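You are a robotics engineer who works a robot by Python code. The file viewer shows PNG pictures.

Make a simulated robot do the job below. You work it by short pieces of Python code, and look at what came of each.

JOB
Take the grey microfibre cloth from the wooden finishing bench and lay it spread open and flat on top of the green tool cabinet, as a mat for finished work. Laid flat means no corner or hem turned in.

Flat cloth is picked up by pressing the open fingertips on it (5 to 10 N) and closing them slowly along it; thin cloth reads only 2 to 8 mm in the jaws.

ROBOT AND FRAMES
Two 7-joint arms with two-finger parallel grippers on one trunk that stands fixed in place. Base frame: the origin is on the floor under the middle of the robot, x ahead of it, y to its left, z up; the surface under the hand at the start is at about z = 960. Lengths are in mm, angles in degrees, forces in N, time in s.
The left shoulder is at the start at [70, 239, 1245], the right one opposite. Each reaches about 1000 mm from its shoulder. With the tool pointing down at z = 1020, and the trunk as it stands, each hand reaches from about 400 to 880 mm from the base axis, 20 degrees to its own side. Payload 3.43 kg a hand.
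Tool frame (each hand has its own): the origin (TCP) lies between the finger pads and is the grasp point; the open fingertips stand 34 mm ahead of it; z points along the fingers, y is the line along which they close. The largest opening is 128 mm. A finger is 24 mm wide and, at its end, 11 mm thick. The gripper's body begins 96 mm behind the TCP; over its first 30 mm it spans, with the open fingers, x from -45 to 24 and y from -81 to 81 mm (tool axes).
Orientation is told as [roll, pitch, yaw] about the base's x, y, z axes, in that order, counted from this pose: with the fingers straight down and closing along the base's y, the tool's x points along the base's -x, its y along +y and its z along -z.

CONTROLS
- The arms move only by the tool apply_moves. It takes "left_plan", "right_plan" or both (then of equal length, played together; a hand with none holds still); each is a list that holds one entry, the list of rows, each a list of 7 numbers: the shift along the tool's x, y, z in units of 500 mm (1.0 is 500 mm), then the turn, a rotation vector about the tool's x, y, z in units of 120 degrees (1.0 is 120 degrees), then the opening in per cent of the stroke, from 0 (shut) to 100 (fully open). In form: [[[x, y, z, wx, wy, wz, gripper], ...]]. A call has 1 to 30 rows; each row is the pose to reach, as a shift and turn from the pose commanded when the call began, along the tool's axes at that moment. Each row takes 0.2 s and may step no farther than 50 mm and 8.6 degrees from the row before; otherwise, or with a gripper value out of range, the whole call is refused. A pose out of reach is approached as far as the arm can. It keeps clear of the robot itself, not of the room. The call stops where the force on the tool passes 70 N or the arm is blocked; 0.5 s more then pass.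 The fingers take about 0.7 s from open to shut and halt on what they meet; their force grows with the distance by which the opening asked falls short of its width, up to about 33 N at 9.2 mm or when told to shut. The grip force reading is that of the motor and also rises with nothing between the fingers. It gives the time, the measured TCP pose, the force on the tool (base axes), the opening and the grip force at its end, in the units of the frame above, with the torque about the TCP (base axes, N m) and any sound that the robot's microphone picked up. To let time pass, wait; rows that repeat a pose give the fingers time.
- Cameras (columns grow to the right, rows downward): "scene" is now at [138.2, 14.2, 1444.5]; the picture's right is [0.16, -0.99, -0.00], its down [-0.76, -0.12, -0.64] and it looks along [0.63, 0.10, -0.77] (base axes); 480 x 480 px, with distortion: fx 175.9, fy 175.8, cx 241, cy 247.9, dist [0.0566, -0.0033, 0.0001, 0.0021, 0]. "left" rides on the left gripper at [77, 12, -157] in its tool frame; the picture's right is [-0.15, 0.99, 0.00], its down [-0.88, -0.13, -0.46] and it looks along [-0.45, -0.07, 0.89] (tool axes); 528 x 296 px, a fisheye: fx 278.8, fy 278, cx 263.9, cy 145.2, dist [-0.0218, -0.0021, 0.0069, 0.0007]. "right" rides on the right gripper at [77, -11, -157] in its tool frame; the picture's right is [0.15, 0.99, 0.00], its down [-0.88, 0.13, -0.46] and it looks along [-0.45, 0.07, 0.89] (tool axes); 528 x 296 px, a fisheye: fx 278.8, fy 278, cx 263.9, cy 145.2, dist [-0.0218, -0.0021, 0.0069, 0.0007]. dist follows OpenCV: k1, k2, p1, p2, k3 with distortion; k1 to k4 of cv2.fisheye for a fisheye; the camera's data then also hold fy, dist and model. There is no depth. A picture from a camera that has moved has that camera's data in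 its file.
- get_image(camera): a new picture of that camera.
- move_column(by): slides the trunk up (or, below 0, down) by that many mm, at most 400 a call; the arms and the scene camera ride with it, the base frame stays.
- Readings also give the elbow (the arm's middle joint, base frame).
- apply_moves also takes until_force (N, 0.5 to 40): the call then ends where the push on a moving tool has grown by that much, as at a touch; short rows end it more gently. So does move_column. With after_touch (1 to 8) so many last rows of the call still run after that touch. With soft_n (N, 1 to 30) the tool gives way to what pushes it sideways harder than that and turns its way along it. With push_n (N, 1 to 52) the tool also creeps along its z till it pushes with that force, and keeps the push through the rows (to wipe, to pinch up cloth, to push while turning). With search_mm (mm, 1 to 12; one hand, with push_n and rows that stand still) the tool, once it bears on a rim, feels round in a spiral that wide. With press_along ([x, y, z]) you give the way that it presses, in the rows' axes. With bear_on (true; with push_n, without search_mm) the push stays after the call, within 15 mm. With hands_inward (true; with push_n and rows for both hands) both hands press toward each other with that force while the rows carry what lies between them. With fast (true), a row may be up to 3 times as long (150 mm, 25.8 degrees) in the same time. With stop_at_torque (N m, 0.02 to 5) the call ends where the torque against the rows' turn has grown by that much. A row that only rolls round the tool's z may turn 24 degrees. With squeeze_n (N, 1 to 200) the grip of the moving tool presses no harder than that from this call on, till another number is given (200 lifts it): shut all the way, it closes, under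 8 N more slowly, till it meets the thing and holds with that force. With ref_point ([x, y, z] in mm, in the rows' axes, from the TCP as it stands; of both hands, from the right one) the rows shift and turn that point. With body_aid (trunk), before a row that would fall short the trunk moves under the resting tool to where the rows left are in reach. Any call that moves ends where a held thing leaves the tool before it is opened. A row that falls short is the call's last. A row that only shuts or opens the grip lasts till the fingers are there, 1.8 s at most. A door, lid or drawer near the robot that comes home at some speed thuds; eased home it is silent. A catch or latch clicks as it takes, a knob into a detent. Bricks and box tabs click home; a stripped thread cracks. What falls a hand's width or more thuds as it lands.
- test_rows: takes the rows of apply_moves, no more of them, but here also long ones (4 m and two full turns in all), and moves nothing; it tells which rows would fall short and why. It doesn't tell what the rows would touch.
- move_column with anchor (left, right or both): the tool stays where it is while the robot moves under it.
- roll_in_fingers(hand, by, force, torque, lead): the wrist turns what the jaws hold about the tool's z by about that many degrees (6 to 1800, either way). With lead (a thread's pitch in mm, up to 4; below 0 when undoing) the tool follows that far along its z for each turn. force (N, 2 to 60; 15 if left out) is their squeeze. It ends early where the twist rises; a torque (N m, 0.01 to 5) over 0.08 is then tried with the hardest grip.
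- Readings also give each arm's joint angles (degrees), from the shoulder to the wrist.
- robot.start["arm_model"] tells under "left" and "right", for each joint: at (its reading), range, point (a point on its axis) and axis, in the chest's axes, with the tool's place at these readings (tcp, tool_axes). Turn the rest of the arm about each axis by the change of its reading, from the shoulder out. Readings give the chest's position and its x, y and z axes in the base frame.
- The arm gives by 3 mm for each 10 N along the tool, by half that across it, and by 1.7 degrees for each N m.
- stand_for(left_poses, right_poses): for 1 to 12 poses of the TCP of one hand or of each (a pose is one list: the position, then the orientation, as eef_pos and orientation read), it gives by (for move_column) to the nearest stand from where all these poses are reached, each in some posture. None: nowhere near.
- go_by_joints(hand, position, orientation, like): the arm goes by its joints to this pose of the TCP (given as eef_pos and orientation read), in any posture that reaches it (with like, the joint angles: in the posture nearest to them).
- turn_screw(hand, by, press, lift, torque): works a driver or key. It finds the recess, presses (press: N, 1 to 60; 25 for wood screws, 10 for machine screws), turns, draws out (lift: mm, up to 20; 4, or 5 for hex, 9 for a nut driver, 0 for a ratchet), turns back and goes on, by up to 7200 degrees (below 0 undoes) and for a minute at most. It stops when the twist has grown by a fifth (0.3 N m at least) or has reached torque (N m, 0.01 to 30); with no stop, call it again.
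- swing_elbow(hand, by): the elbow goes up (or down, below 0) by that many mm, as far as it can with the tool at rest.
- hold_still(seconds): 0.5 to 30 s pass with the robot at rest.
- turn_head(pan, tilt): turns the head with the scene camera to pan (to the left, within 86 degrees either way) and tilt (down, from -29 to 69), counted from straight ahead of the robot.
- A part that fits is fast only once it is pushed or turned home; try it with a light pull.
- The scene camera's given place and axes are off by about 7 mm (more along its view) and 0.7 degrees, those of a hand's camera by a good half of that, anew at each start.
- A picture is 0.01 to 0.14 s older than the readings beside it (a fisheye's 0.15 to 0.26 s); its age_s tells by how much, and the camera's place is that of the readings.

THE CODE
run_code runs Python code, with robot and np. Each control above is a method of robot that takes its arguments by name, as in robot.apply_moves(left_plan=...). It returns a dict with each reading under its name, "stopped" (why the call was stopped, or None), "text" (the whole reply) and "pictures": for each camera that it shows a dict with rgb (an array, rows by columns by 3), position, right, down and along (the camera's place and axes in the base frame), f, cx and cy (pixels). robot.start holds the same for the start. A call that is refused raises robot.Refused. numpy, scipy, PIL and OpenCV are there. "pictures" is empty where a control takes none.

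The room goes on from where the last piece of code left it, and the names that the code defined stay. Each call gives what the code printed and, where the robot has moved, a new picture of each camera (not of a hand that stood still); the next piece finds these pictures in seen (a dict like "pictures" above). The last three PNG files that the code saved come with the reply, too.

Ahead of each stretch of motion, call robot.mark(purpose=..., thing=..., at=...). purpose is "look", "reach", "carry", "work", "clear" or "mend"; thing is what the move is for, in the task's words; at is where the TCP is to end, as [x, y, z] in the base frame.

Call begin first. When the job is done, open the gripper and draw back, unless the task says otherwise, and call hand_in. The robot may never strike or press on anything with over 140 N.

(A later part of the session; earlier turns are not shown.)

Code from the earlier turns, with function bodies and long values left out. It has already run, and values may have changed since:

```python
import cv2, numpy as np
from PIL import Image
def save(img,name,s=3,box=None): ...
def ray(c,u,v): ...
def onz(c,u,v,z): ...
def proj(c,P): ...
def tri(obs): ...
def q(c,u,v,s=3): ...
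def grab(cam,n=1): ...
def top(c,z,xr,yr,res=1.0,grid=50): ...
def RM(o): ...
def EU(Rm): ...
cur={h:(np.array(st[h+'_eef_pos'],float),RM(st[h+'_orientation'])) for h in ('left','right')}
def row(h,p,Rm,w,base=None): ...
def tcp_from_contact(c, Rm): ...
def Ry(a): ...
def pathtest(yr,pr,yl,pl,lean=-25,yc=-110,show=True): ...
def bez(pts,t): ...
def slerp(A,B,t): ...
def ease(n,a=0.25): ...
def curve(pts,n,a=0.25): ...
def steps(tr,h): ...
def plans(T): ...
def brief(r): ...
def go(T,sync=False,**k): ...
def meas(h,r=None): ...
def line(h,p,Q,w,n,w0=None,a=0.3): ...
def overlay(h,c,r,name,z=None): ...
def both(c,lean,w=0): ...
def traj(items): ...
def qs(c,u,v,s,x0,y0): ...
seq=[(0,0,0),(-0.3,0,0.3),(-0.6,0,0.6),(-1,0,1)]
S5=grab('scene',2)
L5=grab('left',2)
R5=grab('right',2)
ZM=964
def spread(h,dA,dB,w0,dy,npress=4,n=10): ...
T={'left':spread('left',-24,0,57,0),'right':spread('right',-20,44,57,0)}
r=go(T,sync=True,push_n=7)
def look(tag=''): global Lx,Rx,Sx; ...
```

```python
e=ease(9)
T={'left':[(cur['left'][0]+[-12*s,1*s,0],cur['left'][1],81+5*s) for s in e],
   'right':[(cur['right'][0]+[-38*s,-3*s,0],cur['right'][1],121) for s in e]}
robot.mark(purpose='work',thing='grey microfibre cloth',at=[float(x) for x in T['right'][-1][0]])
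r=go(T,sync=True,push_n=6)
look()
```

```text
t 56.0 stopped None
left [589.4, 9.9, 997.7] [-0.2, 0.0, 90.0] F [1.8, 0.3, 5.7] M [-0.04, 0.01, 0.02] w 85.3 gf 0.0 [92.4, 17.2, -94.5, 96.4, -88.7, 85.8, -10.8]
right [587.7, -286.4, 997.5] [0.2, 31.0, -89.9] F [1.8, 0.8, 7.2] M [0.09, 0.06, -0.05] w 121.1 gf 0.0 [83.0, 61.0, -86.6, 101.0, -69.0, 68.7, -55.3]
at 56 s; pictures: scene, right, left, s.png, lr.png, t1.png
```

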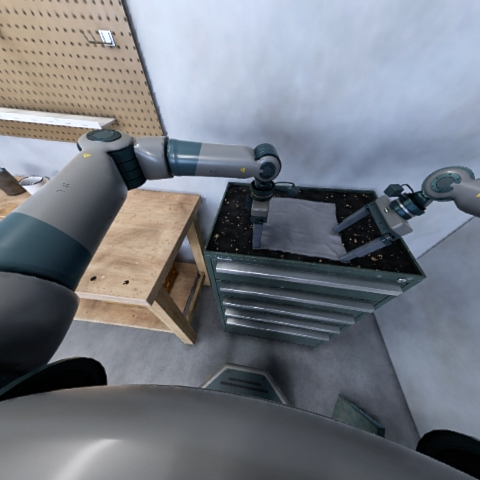

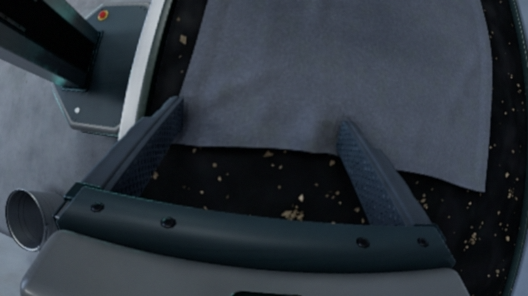

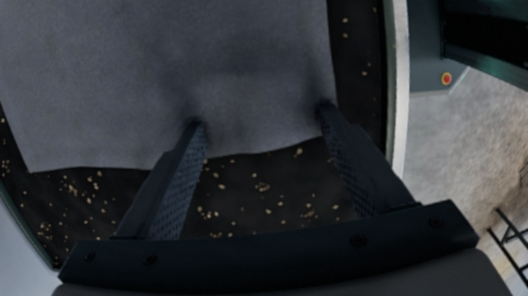

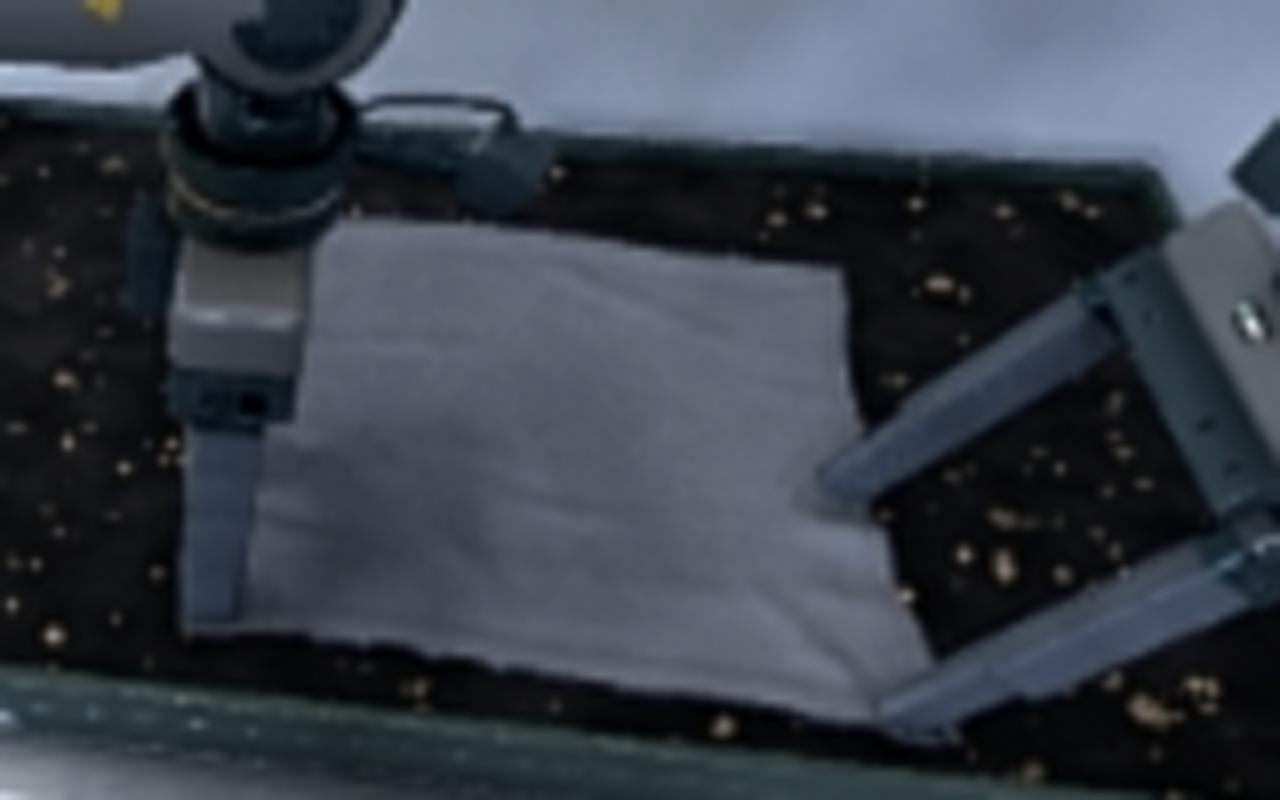

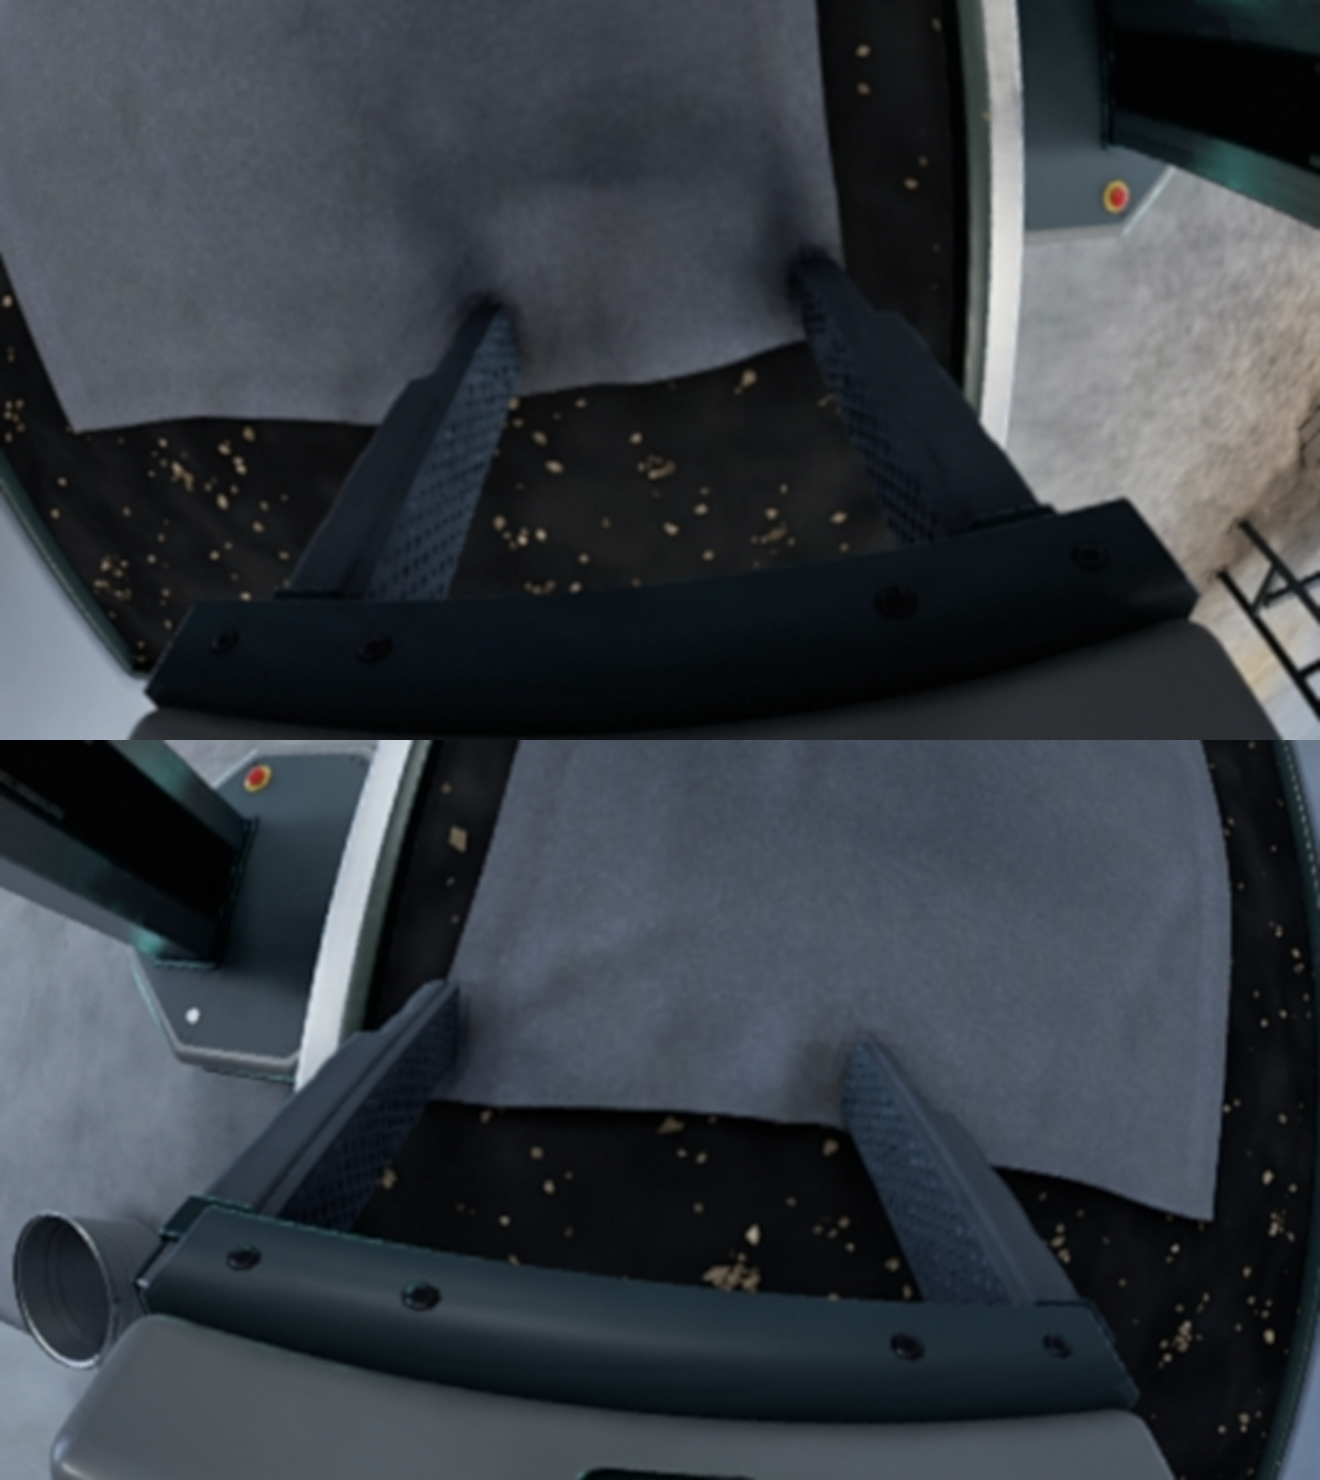

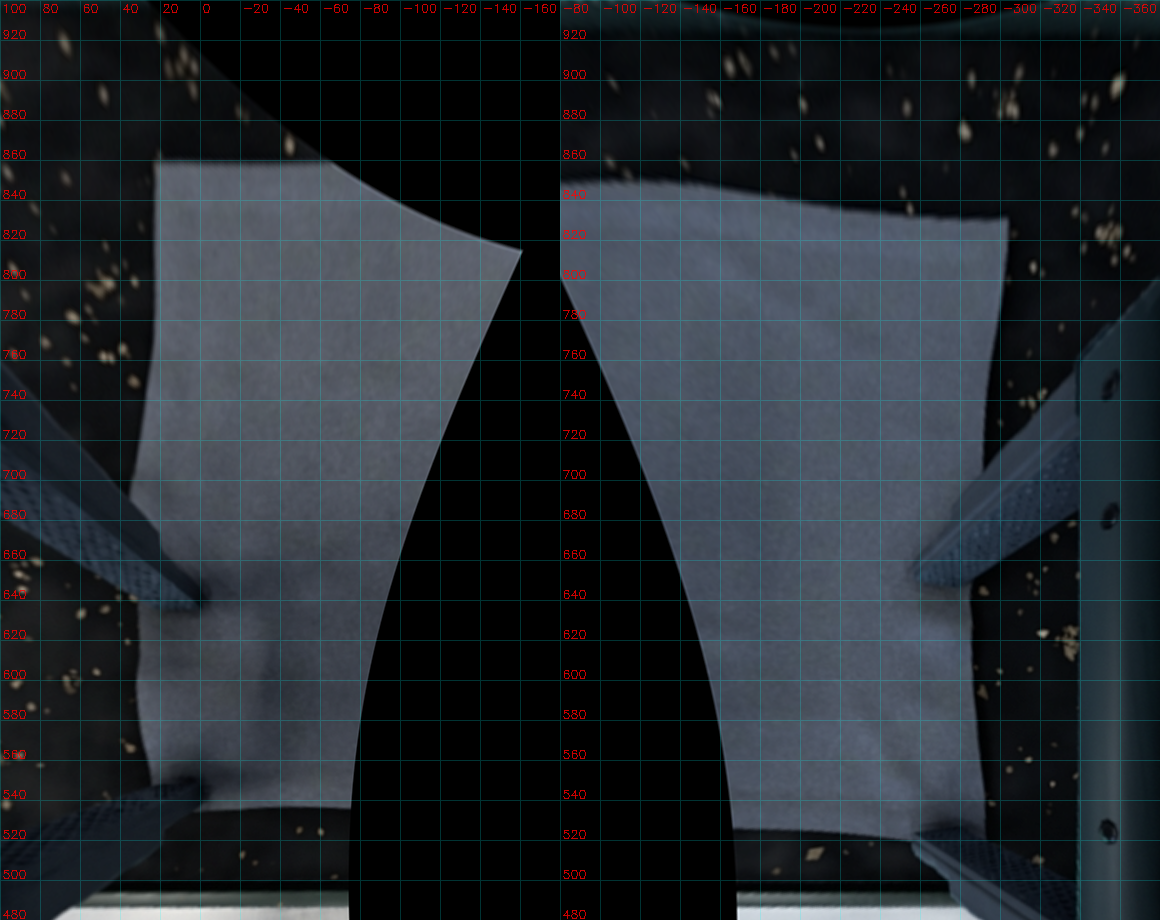

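```python
n=10;T={}
for h,dy,w0 in (('left',95,86),('right',-50,121)):
    P,e=curve([(0,0,0),(0,0,70),(0,0,110),(-10,dy,165)],n,0.35)
    T[h]=[(cur[h][0]+d,cur[h][1],w0+(128-w0)*np.clip((d[2]-45)/100,0,1)) for d in P]
tr=robot.test_rows(**plans(T)); print(tr['text'])
if 'every row' in tr['text']:
    robot.mark(purpose='clear',thing='grey microfibre cloth',at=[float(x) for x in T['right'][-1][0]])
    r=go(T)
    Sx=grab('scene',3);Lx=grab('left',3);Rx=grab('right',3)
    save(Sx['rgb'],'s.png',9,(230,170,390,275))
    Image.fromarray(np.vstack([cv2.resize(c['rgb'],None,fx=2.5,fy=2.5,interpolation=cv2.INTER_CUBIC) for c in (Lx,Rx)])).save('lr.png')
    Image.fromarray(np.hstack([top(c,ZM,(470,950),(-350,80),0.7,50) for c in (Sx,Lx,Rx)])).save('t1.png')
```

```text
every row is in reach
t 58.5 stopped None
left [578.6, 105.5, 1159.5] [0.2, 0.1, 89.9] F [0.6, 0.3, 0.7] M [-0.01, -0.01, 0.01] w 125.5 gf 0.0 [103.6, 28.8, -86.2, 101.0, -76.2, 97.5, -16.5]
right [578.1, -337.8, 1158.0] [-0.2, 31.0, -90.0] F [0.3, 1.0, -0.3] M [0.03, 0.0, 0.0] w 127.7 gf 0.0 [94.4, 64.0, -78.4, 97.0, -60.8, 87.0, -53.6]
at 58 s; pictures: scene, right, left, s.png, lr.png, t1.png
```

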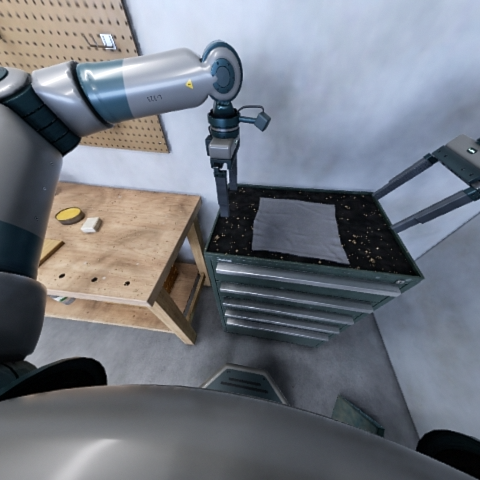

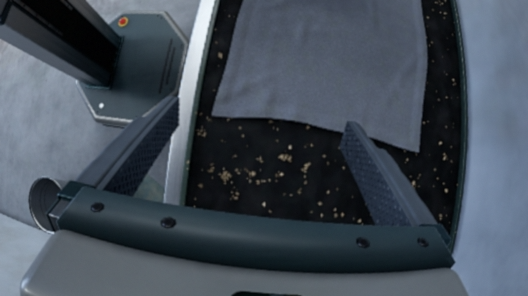

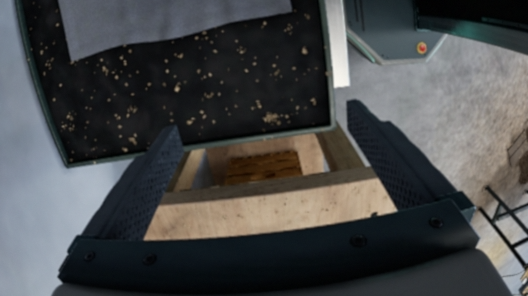

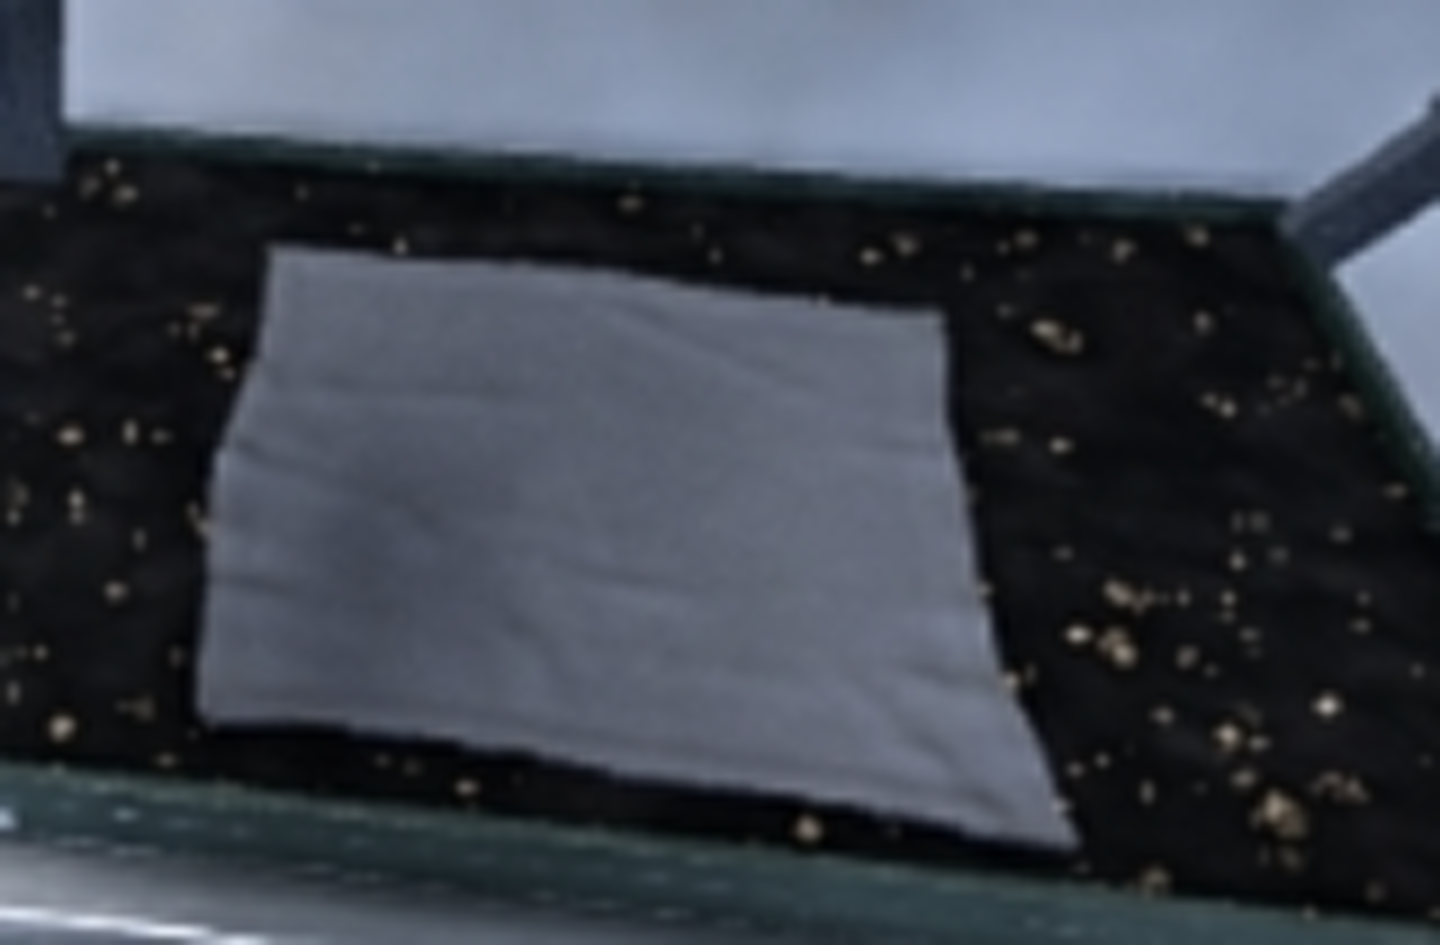

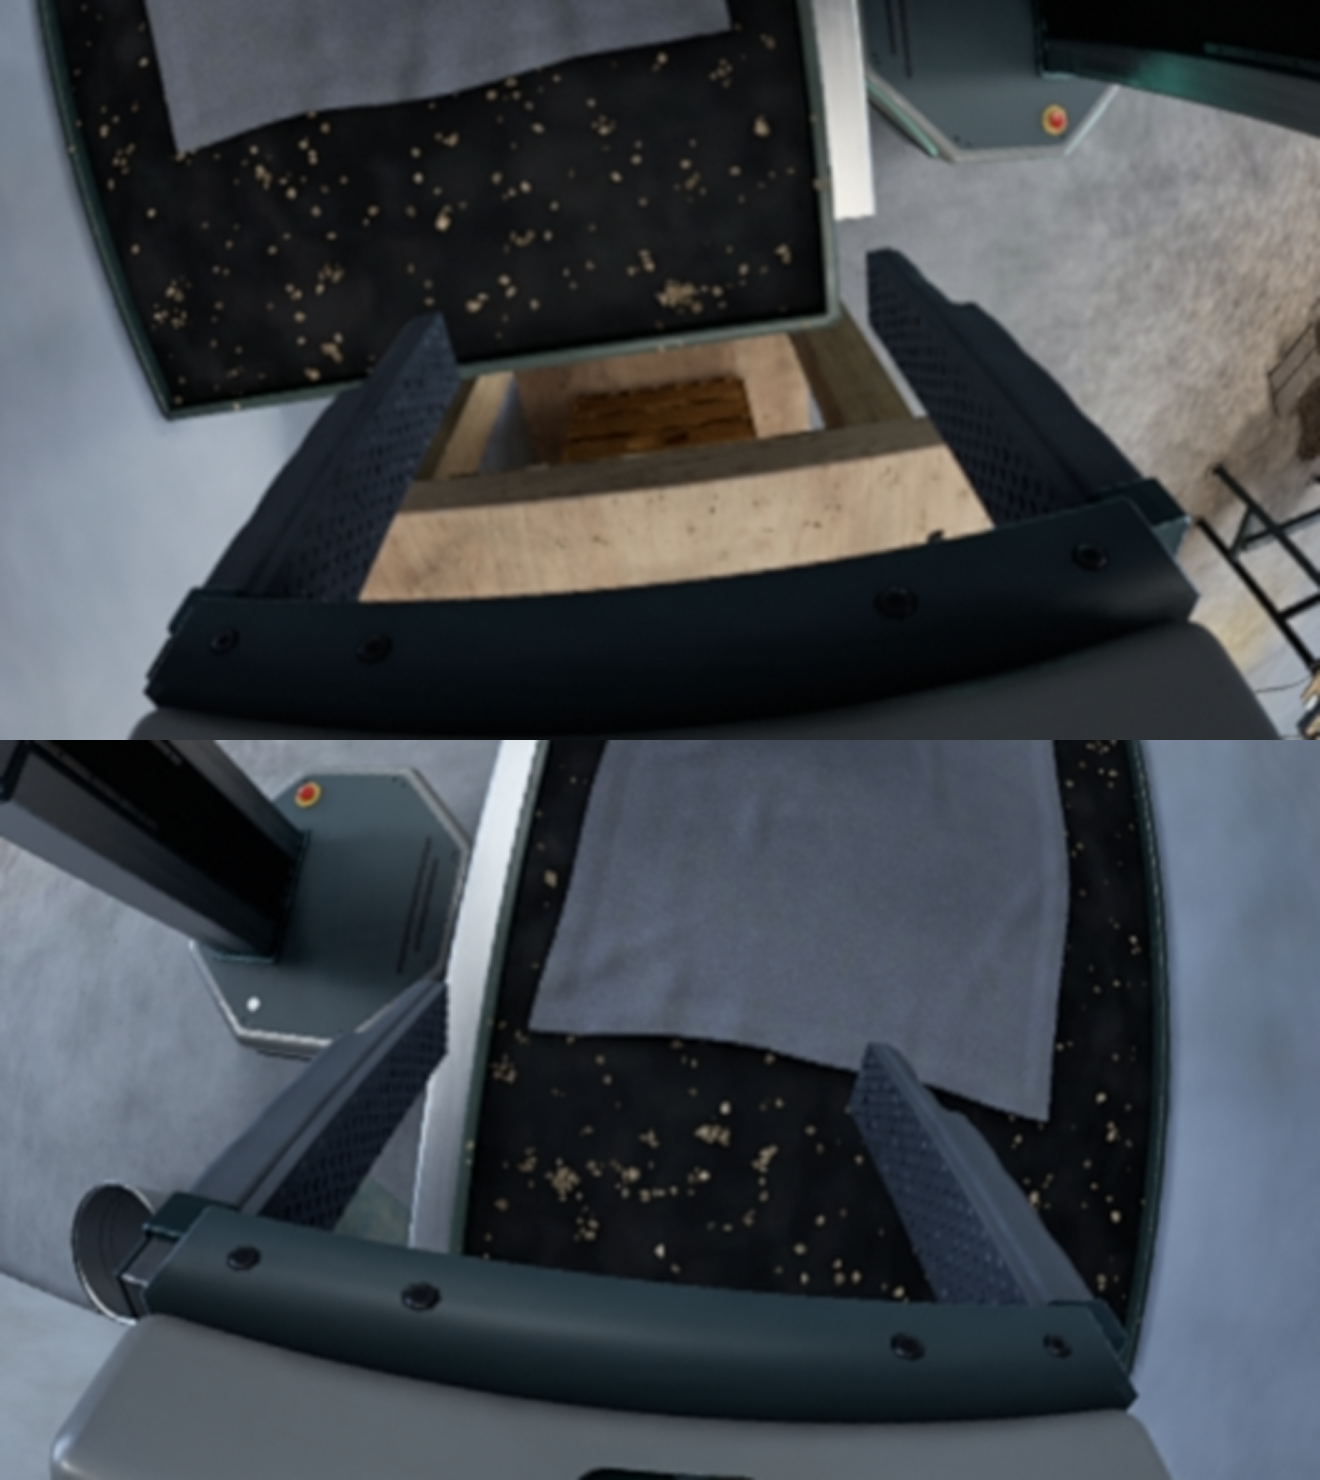

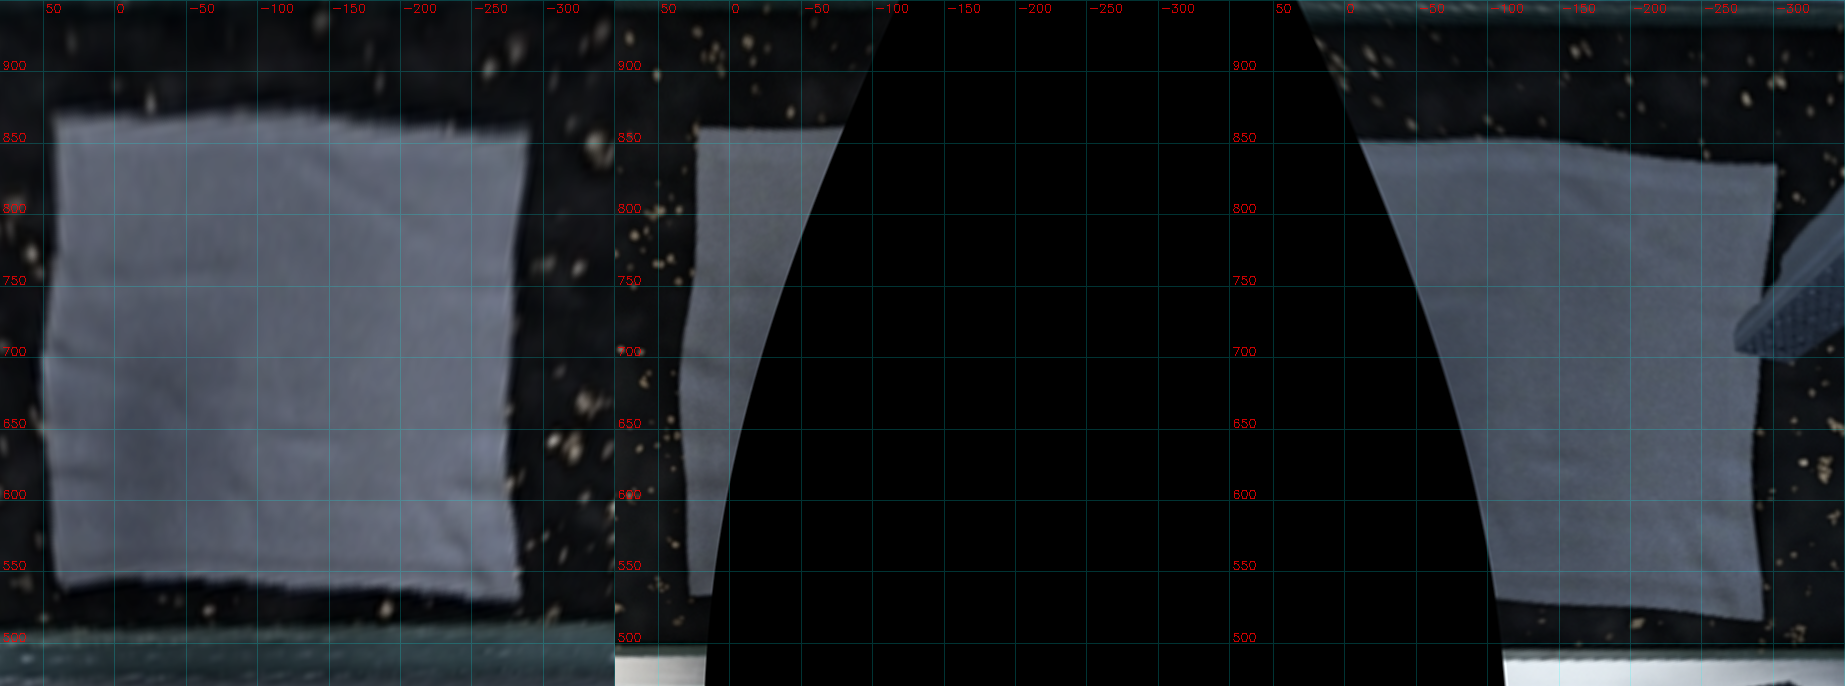

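Request:
hand_in()

```text
Handed in.
```

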